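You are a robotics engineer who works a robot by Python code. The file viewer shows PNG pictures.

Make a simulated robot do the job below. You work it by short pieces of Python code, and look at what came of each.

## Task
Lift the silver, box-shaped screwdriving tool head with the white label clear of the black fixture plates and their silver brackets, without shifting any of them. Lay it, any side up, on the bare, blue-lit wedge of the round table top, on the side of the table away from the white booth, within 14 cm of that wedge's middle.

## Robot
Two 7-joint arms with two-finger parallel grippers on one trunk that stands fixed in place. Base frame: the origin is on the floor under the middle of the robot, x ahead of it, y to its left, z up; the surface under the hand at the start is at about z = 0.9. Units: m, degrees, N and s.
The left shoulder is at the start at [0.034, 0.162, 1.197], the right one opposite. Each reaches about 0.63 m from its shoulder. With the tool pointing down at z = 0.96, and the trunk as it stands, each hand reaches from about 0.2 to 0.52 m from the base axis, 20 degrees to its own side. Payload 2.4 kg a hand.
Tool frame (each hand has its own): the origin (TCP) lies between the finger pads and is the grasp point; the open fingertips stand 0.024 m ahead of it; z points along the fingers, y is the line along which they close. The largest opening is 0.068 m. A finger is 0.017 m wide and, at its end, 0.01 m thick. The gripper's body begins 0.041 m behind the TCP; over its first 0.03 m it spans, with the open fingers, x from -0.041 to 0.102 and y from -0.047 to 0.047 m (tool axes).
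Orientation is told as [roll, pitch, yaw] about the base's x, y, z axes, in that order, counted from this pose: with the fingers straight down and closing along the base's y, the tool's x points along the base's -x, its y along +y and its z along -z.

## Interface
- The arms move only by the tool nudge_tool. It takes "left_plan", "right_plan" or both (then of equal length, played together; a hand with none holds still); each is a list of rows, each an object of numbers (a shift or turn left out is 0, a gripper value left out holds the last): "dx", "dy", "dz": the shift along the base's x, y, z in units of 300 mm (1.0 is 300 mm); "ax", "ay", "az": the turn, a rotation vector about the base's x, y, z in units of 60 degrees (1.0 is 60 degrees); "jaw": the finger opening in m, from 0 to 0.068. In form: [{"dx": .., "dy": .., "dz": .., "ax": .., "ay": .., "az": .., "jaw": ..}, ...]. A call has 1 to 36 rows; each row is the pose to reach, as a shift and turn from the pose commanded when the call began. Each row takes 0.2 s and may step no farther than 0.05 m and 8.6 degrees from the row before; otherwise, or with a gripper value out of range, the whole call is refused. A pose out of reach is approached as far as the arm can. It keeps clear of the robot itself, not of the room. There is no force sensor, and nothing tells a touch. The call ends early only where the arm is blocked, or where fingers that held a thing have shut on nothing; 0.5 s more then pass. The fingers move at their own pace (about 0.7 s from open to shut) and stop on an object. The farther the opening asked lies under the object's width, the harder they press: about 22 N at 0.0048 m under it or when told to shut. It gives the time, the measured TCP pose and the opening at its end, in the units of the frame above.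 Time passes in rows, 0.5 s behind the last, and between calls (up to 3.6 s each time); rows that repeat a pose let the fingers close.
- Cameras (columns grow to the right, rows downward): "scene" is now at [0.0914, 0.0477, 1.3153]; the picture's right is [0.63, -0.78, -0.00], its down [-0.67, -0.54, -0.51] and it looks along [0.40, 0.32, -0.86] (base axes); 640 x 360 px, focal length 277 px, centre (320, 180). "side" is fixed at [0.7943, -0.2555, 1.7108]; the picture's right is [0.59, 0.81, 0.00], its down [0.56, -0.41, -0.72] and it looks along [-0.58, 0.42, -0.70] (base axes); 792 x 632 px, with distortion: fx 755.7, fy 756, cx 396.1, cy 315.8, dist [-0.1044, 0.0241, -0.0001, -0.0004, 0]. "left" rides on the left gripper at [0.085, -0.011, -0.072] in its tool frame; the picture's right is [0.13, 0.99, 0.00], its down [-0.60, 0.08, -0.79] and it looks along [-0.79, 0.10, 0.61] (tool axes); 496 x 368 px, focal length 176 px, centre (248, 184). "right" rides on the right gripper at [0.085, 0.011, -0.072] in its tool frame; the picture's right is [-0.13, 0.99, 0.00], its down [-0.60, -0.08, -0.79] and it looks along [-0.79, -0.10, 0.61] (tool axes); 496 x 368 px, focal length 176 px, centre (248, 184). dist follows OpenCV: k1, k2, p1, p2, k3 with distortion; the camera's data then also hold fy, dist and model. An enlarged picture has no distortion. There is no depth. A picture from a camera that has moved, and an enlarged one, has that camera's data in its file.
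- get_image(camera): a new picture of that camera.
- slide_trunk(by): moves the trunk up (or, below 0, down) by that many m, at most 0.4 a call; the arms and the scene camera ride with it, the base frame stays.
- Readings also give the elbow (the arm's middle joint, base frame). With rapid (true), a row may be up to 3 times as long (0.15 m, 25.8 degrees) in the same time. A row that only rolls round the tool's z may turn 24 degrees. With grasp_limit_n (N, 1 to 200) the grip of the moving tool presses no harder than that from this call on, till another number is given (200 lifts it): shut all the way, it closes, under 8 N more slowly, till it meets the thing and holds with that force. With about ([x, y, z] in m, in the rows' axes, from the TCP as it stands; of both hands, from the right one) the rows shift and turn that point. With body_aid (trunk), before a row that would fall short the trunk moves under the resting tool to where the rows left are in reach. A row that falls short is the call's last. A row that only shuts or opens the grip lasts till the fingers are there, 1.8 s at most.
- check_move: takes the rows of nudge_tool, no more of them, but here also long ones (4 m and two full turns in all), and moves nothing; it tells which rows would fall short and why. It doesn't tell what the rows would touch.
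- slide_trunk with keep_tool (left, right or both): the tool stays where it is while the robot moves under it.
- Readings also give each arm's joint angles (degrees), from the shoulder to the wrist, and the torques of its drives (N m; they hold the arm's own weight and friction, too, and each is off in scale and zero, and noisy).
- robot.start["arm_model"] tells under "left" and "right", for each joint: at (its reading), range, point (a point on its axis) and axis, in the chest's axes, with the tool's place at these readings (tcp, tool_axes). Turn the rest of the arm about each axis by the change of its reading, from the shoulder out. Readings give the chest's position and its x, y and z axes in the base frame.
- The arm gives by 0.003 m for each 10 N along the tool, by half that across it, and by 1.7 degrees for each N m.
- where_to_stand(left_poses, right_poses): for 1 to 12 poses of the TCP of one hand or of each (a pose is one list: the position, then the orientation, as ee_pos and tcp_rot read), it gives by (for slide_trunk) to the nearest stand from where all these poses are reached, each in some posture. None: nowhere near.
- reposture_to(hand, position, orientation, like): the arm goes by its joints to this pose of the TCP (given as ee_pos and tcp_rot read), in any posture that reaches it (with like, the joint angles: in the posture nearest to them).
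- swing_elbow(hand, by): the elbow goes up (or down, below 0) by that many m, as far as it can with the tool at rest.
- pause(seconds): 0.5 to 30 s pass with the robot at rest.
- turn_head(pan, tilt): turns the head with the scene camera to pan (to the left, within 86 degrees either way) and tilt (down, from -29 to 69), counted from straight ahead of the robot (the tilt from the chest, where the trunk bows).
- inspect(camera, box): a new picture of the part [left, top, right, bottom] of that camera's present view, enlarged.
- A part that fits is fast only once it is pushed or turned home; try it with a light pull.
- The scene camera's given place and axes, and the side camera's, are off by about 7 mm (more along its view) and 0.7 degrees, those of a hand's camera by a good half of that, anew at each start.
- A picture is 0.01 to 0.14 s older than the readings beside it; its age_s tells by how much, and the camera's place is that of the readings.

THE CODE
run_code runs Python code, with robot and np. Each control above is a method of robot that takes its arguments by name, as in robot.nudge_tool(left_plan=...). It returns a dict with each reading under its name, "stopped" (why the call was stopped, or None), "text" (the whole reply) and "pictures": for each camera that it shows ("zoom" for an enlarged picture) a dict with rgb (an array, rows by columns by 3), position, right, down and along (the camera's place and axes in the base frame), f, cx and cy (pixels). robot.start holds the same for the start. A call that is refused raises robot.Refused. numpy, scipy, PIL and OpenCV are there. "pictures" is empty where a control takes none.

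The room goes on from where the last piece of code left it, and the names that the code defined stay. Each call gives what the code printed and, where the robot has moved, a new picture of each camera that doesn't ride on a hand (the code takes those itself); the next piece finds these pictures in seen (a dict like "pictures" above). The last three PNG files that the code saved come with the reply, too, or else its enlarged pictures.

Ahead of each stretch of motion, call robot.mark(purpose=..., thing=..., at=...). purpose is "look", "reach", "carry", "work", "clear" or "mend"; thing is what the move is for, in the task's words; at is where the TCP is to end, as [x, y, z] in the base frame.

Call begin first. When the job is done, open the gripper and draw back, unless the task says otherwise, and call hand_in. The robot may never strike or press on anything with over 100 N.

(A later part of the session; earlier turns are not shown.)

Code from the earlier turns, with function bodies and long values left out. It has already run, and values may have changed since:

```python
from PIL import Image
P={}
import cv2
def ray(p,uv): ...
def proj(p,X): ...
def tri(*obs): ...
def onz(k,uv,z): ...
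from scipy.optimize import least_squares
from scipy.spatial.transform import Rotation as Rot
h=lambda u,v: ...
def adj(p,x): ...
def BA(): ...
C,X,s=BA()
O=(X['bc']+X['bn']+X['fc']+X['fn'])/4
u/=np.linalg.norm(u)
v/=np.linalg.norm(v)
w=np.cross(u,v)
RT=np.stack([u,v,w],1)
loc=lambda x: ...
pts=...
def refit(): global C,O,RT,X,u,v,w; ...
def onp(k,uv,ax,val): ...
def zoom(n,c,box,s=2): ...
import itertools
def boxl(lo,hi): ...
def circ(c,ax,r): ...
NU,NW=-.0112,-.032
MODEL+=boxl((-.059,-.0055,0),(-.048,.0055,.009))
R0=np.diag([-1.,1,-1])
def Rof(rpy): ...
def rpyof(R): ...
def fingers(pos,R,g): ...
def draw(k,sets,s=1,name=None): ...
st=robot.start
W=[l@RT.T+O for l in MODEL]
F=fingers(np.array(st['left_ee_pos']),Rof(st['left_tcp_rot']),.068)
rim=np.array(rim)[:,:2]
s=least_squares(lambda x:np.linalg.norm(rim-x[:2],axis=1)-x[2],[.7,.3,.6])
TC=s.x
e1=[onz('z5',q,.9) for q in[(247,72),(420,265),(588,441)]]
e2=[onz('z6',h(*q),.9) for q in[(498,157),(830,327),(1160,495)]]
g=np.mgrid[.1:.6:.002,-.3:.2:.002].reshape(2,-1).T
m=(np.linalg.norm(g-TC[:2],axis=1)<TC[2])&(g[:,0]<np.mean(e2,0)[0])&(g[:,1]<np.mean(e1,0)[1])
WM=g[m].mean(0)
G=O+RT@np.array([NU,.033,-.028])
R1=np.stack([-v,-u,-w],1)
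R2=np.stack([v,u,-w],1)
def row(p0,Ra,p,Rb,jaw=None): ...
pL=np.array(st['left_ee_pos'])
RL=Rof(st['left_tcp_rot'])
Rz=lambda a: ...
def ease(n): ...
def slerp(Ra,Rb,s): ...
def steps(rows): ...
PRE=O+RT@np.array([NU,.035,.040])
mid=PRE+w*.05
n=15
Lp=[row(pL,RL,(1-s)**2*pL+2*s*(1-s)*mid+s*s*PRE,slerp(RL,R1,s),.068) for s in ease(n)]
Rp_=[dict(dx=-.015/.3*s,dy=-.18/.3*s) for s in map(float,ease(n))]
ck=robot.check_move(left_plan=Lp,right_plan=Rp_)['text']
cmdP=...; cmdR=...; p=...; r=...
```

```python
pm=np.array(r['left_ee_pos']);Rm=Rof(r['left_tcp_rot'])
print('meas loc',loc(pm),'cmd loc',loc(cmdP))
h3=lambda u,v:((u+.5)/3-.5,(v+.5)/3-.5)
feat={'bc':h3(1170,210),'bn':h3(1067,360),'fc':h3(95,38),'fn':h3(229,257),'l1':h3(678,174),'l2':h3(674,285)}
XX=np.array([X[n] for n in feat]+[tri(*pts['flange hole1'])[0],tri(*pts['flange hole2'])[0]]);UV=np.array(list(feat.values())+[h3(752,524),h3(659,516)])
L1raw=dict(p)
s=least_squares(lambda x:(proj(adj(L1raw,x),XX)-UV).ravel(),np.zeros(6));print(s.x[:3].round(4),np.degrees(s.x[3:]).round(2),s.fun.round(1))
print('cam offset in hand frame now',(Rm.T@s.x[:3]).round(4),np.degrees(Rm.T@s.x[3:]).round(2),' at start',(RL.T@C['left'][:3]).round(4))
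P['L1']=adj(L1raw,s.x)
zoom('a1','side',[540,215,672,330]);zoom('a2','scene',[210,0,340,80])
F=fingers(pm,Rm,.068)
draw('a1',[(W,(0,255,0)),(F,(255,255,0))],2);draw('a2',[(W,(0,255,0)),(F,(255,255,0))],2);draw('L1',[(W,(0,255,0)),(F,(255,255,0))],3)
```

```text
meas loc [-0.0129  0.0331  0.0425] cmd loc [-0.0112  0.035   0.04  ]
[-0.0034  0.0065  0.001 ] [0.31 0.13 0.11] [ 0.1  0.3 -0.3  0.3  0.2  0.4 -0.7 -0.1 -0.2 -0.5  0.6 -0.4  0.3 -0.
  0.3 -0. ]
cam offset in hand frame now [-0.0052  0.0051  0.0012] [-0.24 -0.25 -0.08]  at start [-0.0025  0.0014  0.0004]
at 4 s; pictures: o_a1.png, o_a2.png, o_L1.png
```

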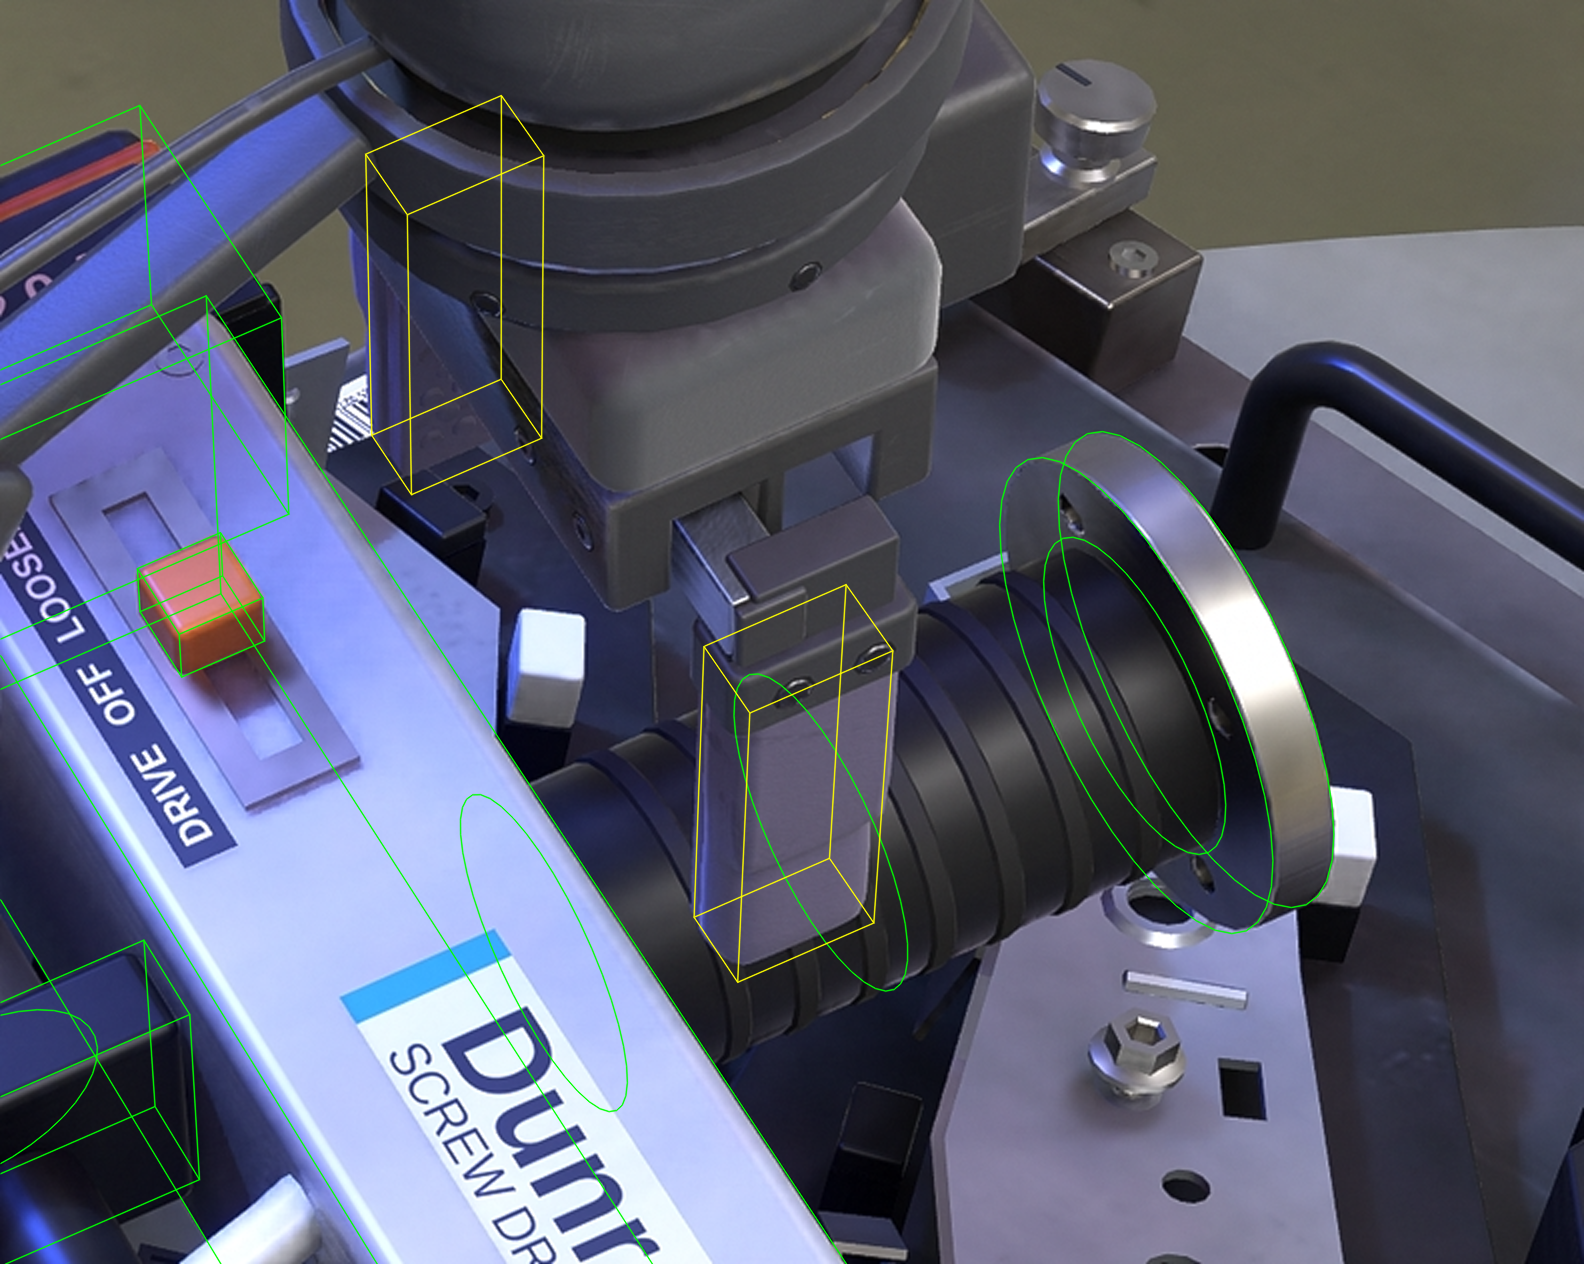

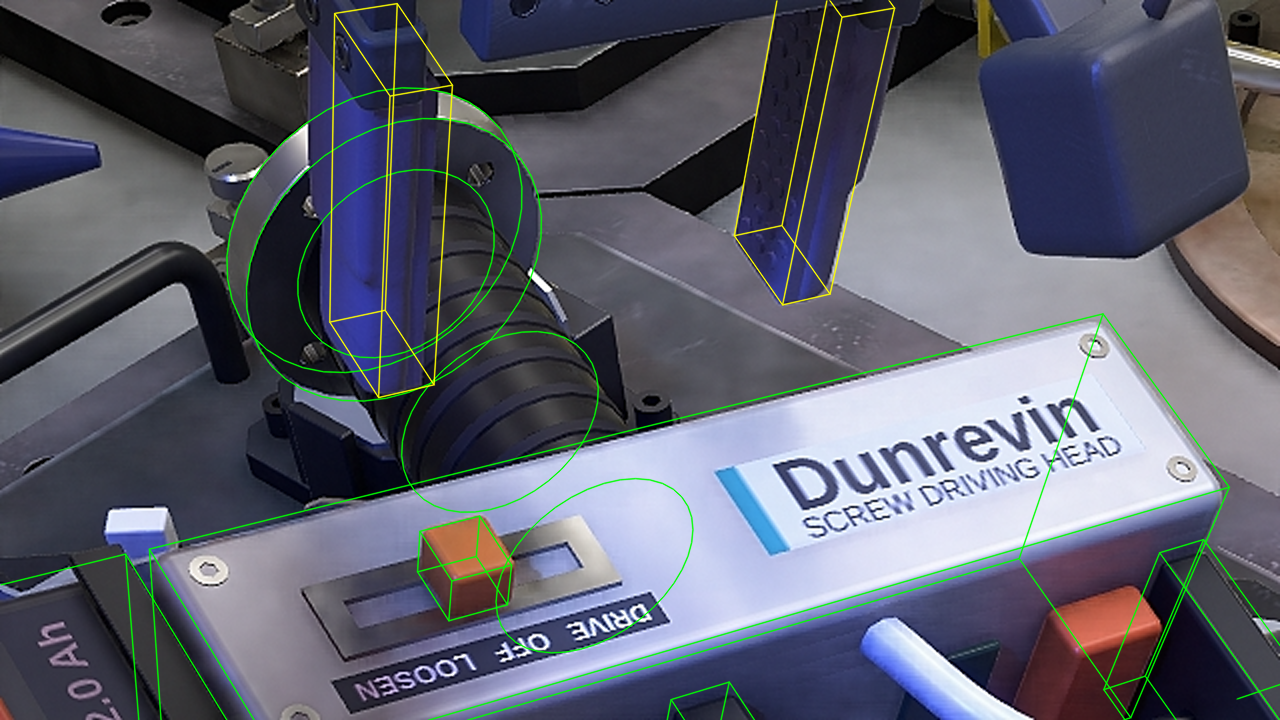

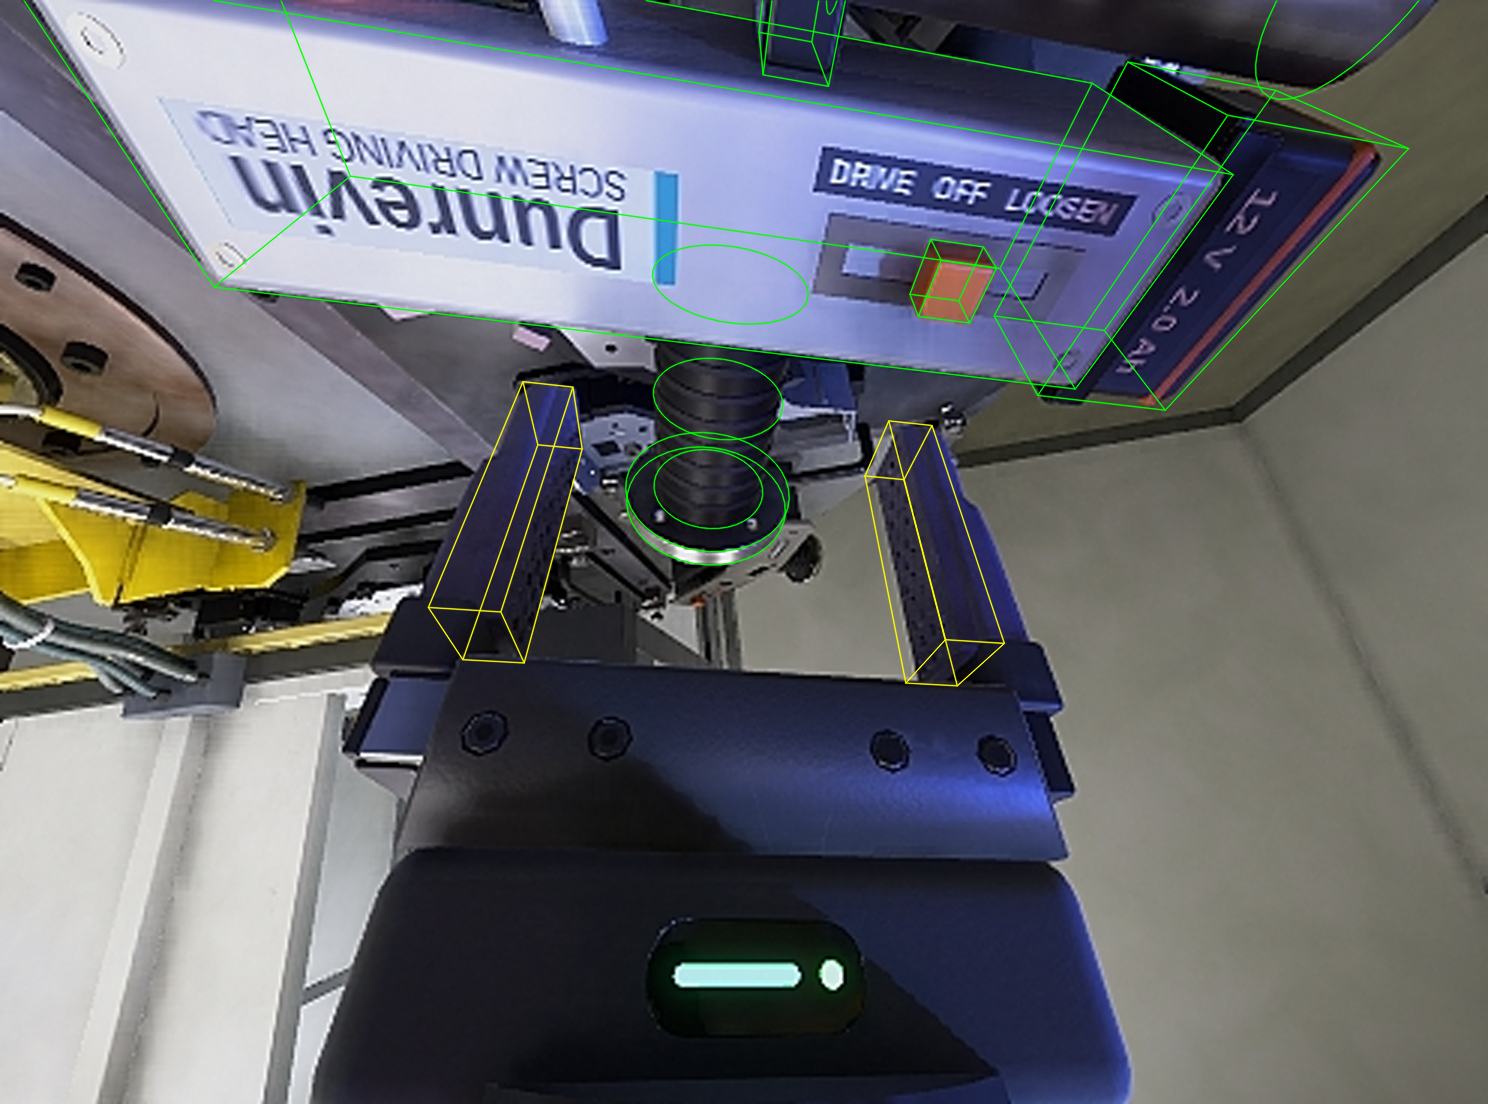

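```python
for k,q in(('a1',h(935,1130)),('a1',h(980,960)),('t1',h(1060,872)),('t1',h(1110,875)),('a1',h(345,342)),('a1',h(500,610)),('a1',h(550,620))):
    print(k,q,[loc(onz(k,q,z)) for z in(.975,.99,1.005)])
GL=np.array([NU,.0333,-.030]);G=O+RT@GL
Fg=fingers(G,R1,.062)
draw('t1',[(Fg,(255,255,0))],1);draw('g3',[(Fg,(255,255,0))],2)
print(min(l[:,2].min() for l in Fg))
```

```text
a1 (467.25, 564.75) [array([-0.0046,  0.0752, -0.1031]), array([ 0.0054,  0.0686, -0.0839]), array([ 0.0153,  0.0622, -0.0648])]
a1 (489.75, 479.75) [array([-0.03  ,  0.0963, -0.113 ]), array([-0.0195,  0.0894, -0.0936]), array([-0.0091,  0.0824, -0.0743])]
t1 (529.75, 435.75) [array([ 0.004 ,  0.0552, -0.0961]), array([ 0.0137,  0.049 , -0.0771]), array([ 0.0234,  0.043 , -0.0582])]
t1 (554.75, 437.25) [array([ 0.0077,  0.0629, -0.0977]), array([ 0.0173,  0.0567, -0.0787]), array([ 0.027 ,  0.0505, -0.0597])]
a1 (172.25, 170.75) [array([-0.171 ,  0.0773, -0.1297]), array([-0.1578,  0.0708, -0.11  ]), array([-0.1444,  0.0643, -0.0903])]
a1 (249.75, 304.75) [array([-0.1126,  0.0707, -0.1187]), array([-0.1005,  0.0644, -0.0993]), array([-0.0884,  0.058 , -0.0798])]
a1 (274.75, 309.75) [array([-0.1085,  0.0761, -0.1195]), array([-0.0965,  0.0696, -0.1001]), array([-0.0844,  0.0631, -0.0806])]
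1.003137825268848
at 4 s; pictures: o_t1.png, o_g3.png
```

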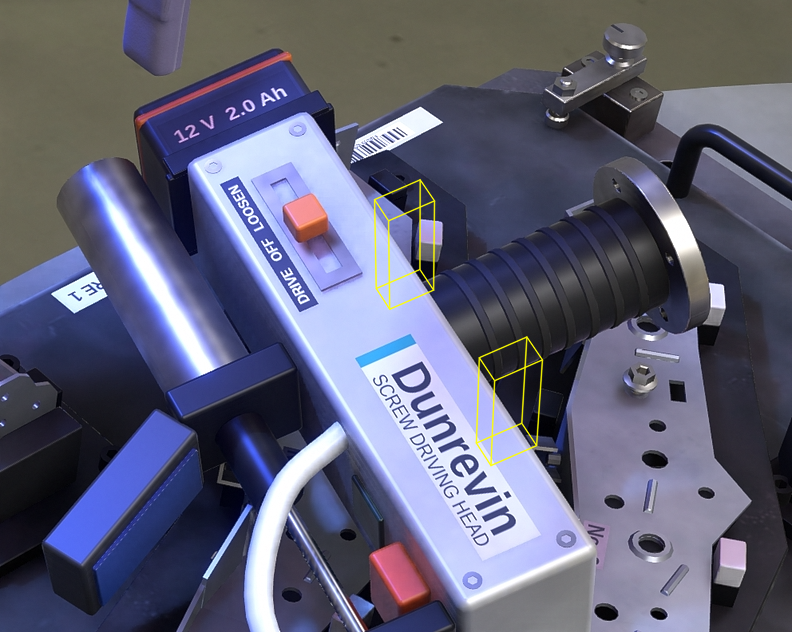

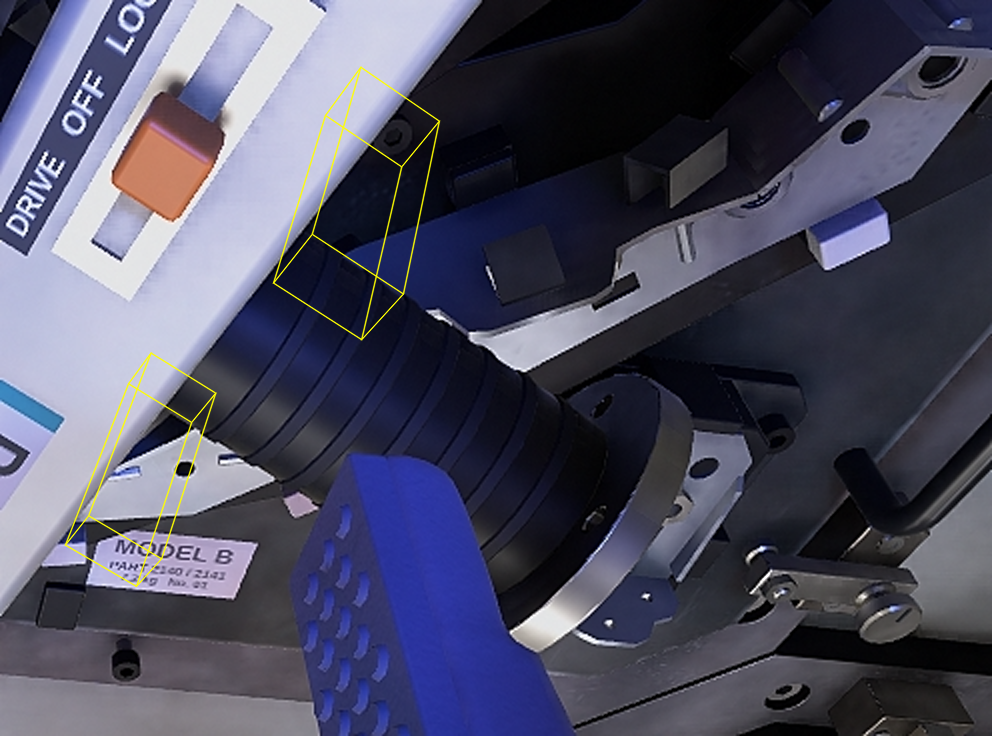

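```python
cur=np.array([-.0135,.0334,.0427])
D=GL-cur;D[1]=0.0
rows=[]
for s in ease(9):
    d=np.array([D[0]*min(1,s*3),.0018*min(1,s*5)*min(1,(1-s)*2.5),D[2]*s])
    rows.append(row(cmdP,cmdR,cmdP+RT@d,cmdR,.068-.008*s))
robot.mark(purpose='reach',thing='silver screwdriving tool head',at=[float(x) for x in G])
r=robot.nudge_tool(left_plan=rows);print(r['text']);cmdP=cmdP+RT@D
def look(tag,sb,cb):
    global pm,Rm
    pm=np.array(r['left_ee_pos']);Rm=Rof(r['left_tcp_rot'])
    zoom(tag+'s','side',sb,1.5);zoom(tag+'c','scene',cb)
    P[tag+'l']=robot.get_image(camera='left')['pictures']['left']
    Image.fromarray(P[tag+'l']['rgb']).resize((1488,1104),Image.LANCZOS).save(tag+'l.png')
look('b',[530,225,662,340],[210,10,340,90])
print(loc(pm))
F=fingers(pm,Rm,r['left_grip_width'])
draw('bs',[(W,(0,255,0)),(F,(255,255,0))],2);draw('bc',[(W,(0,255,0)),(F,(255,255,0))],2);draw('bl',[],3)
```

```text
clock: 6.2
left_ee_pos: [0.3538, 0.3865, 1.0353]
left_tcp_rot: [8.8, -15.8, 72.0]
left_grip_width: 0.0599
left_joint angles: [108.9, 68.7, -111.4, 87.6, 80.2, -92.2, 91.4]
left_joint torques: [3.73, -2.58, 4.14, 0.51, 0.55, -0.09, -0.05]
left_elbow: [0.1435, 0.3748, 1.221]
right_ee_pos: [0.3113, -0.1822, 1.2513]
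right_tcp_rot: [-0.1, 0.1, 0.0]
right_grip_width: 0.068
right_joint angles: [144.5, 47.6, -106.9, 94.7, -54.4, 108.7, -132.0]
right_joint torques: [5.64, -2.44, 2.72, -1.85, 0.0, 0.07, -0.01]
right_elbow: [0.1524, -0.3244, 1.3337]
left joints allow a turn about the tool's z of: [260.0, -80.0]
trunk travel left (down, up): [-0.411, 0.439]
chest position: [0.0193, 0.0005, 1.197]
chest axes: [[0.998, 0.0, -0.0627], [-0.0001, 1.0, -0.0014], [0.0627, 0.0014, 0.998]]
head pan, tilt: [38.7, 59.1]
[-0.0111  0.0341 -0.0292]
at 6 s; pictures: scene, side, o_bs.png, o_bc.png, o_bl.png
```

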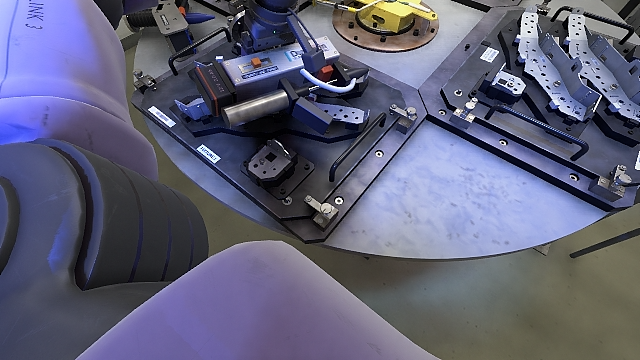

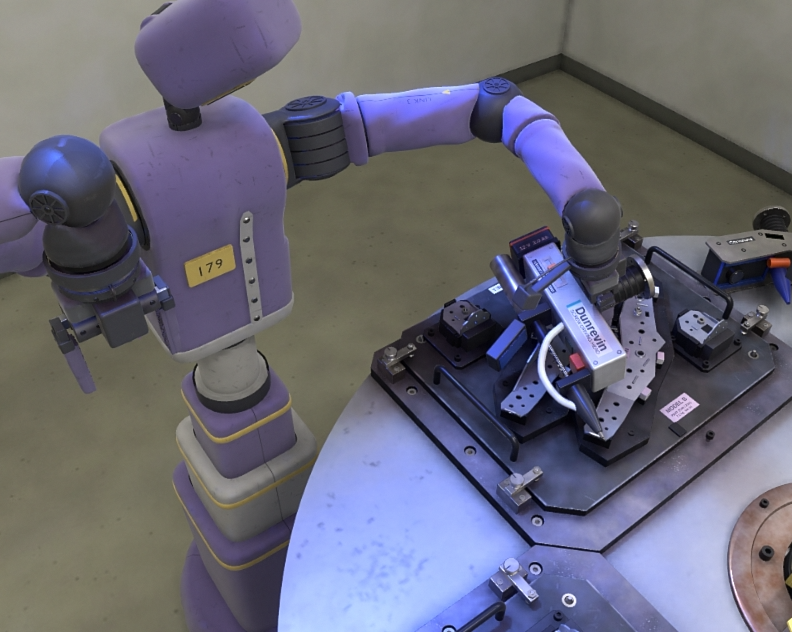

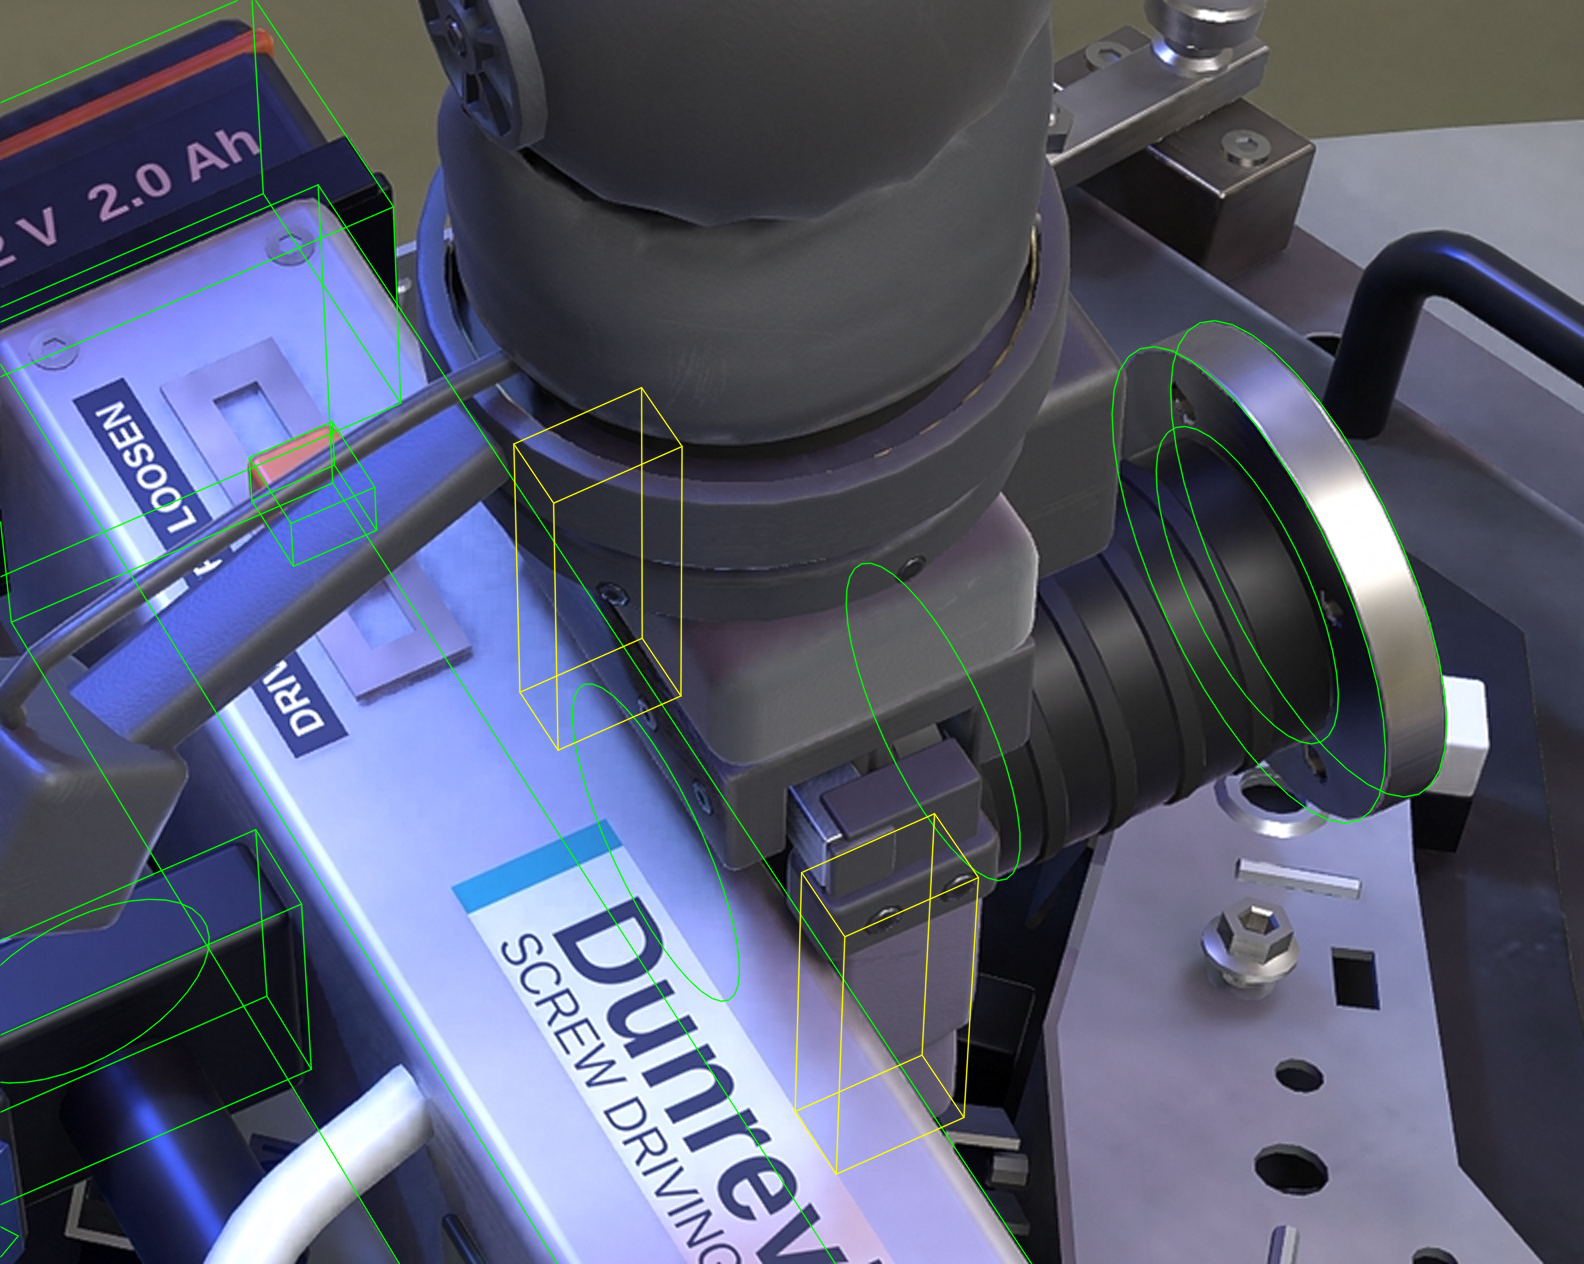

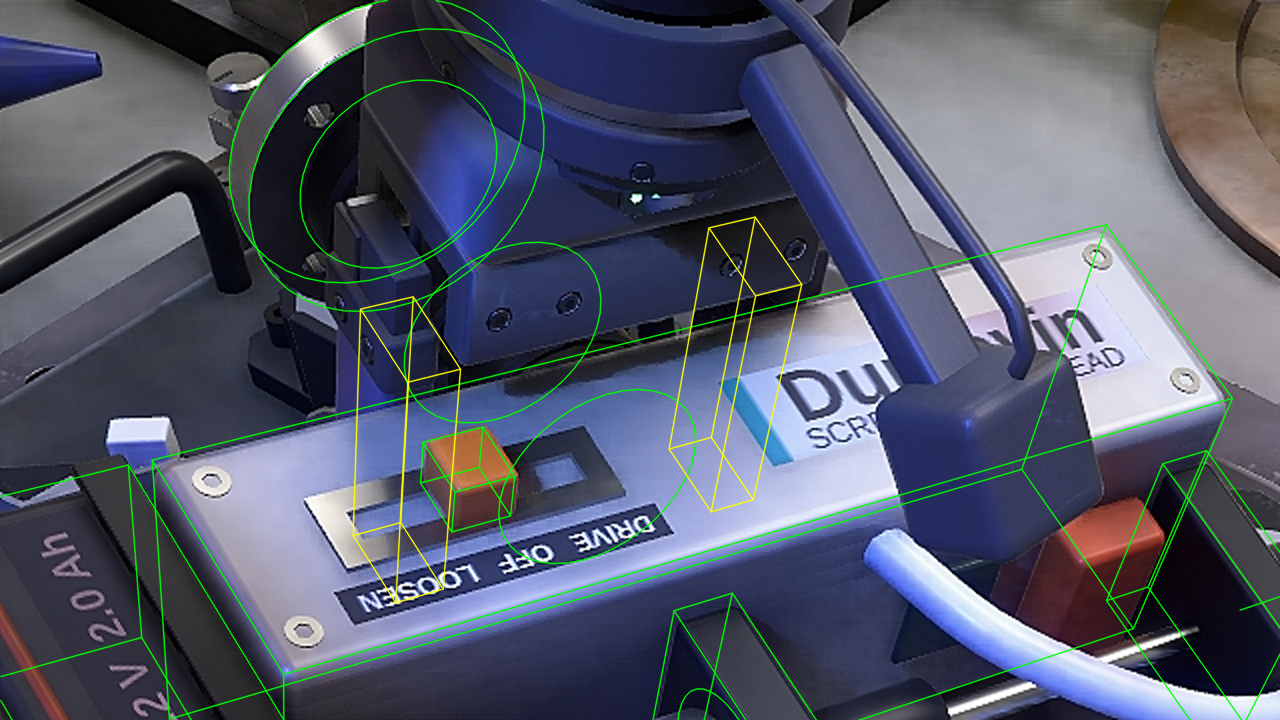

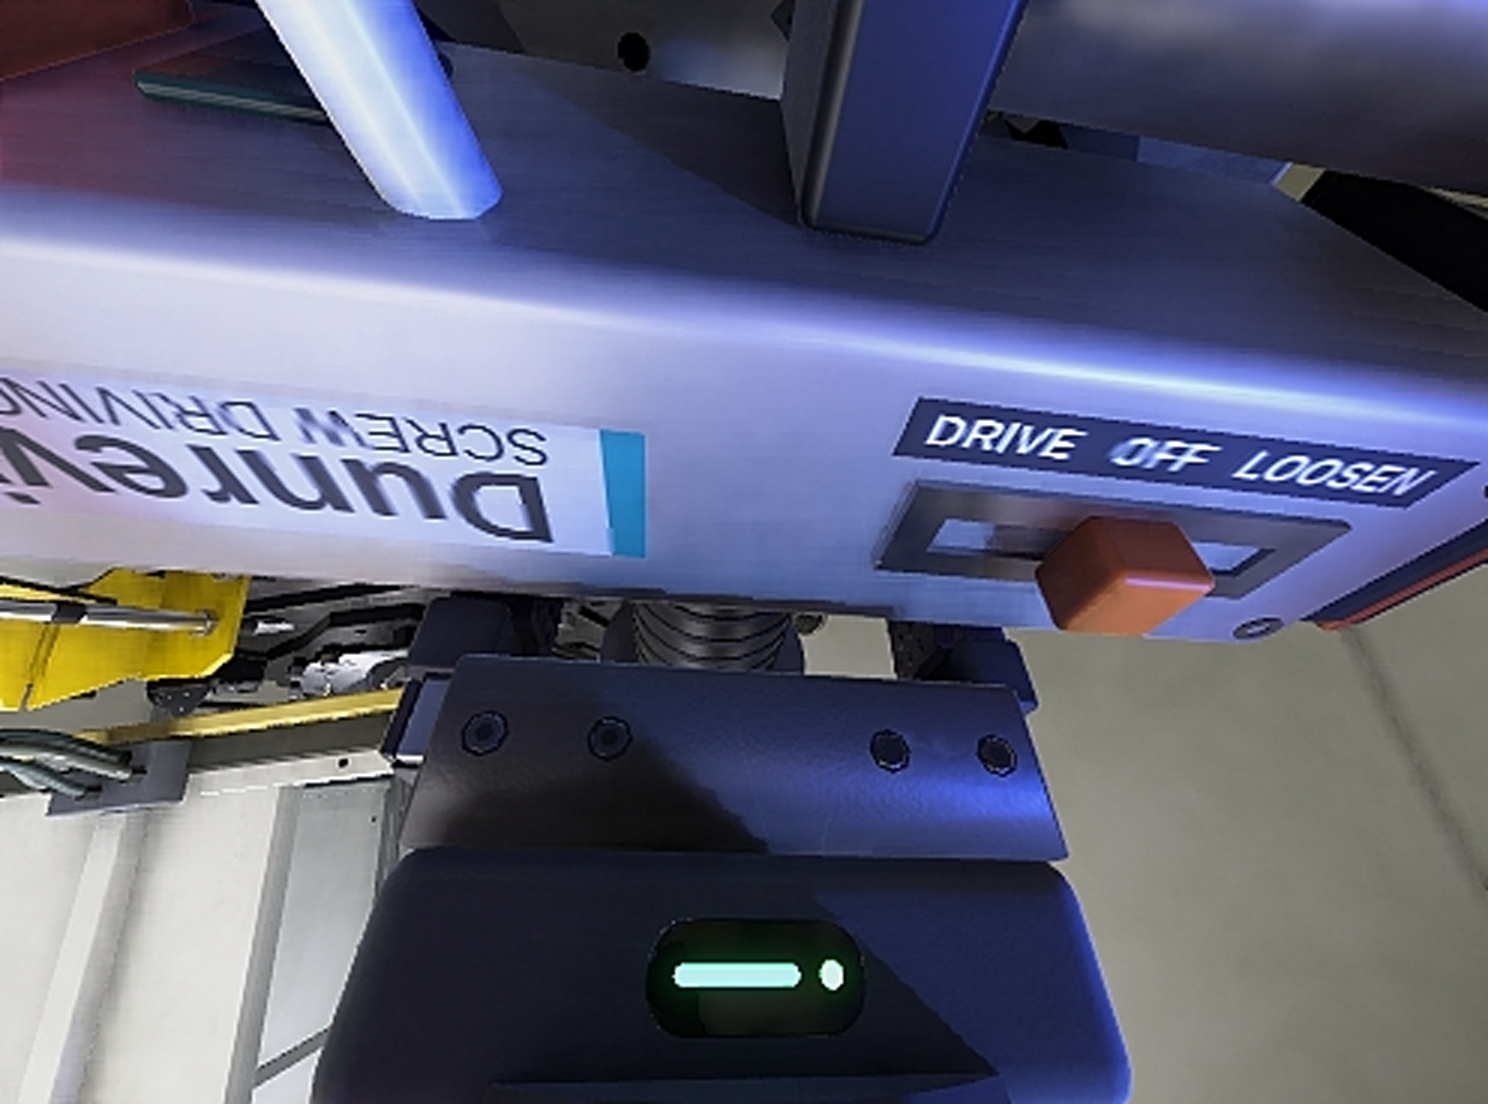

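```python
d=-.0007*v
r=robot.nudge_tool(left_plan=[row(cmdP,cmdR,cmdP+d,cmdR,0.0),row(cmdP,cmdR,cmdP+d,cmdR,0.0)]);cmdP=cmdP+d
print(r['left_grip_width'],r['left_ee_pos'],r['left_joint torques'],r['stopped'])
if .034<r['left_grip_width']<.047:
    robot.mark(purpose='carry',thing='silver screwdriving tool head',at=[.411,.028,.934])
    r=robot.nudge_tool(left_plan=[dict(dz=float(.035*s/.3)) for s in ease(8)]);cmdP=cmdP+[0,0,.035];print(r['text'])
look('c',[460,190,700,450],[160,0,400,150])
W2=[l+[0,0,.035] for l in W]
draw('cs',[(W2,(0,255,0))],2);draw('cc',[(W2,(0,255,0))],2);draw('cl',[],3)
```

```text
0.0396 [0.354, 0.3857, 1.0332] [3.96, -1.64, 4.17, 0.92, 0.8, -0.5, 0.04] None
clock: 9.1
left_ee_pos: [0.3529, 0.3862, 1.068]
left_tcp_rot: [8.6, -16.0, 72.1]
left_grip_width: 0.0398
left_joint angles: [112.9, 69.3, -108.5, 88.5, 80.7, -98.5, 90.2]
left_joint torques: [7.95, -3.14, 9.36, -1.43, -1.12, -0.7, -0.13]
left_elbow: [0.1368, 0.3788, 1.2244]
right_ee_pos: [0.3117, -0.1819, 1.2514]
right_tcp_rot: [-0.2, 0.1, 0.0]
right_grip_width: 0.068
right_joint angles: [144.6, 47.8, -106.9, 95.0, -54.3, 108.8, -131.9]
right_joint torques: [5.86, -2.35, 2.97, -1.66, 0.01, 0.04, -0.03]
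right_elbow: [0.1544, -0.3214, 1.3333]
left joints allow a turn about the tool's z of: [260.0, -80.0]
trunk travel left (down, up): [-0.411, 0.439]
chest position: [0.0214, 0.0029, 1.1983]
chest axes: [[0.9979, -0.0001, -0.064], [0.0, 1.0, -0.0019], [0.064, 0.0019, 0.9979]]
head pan, tilt: [38.7, 59.1]
at 9 s; pictures: scene, side, o_cs.png, o_cc.png, o_cl.png
```

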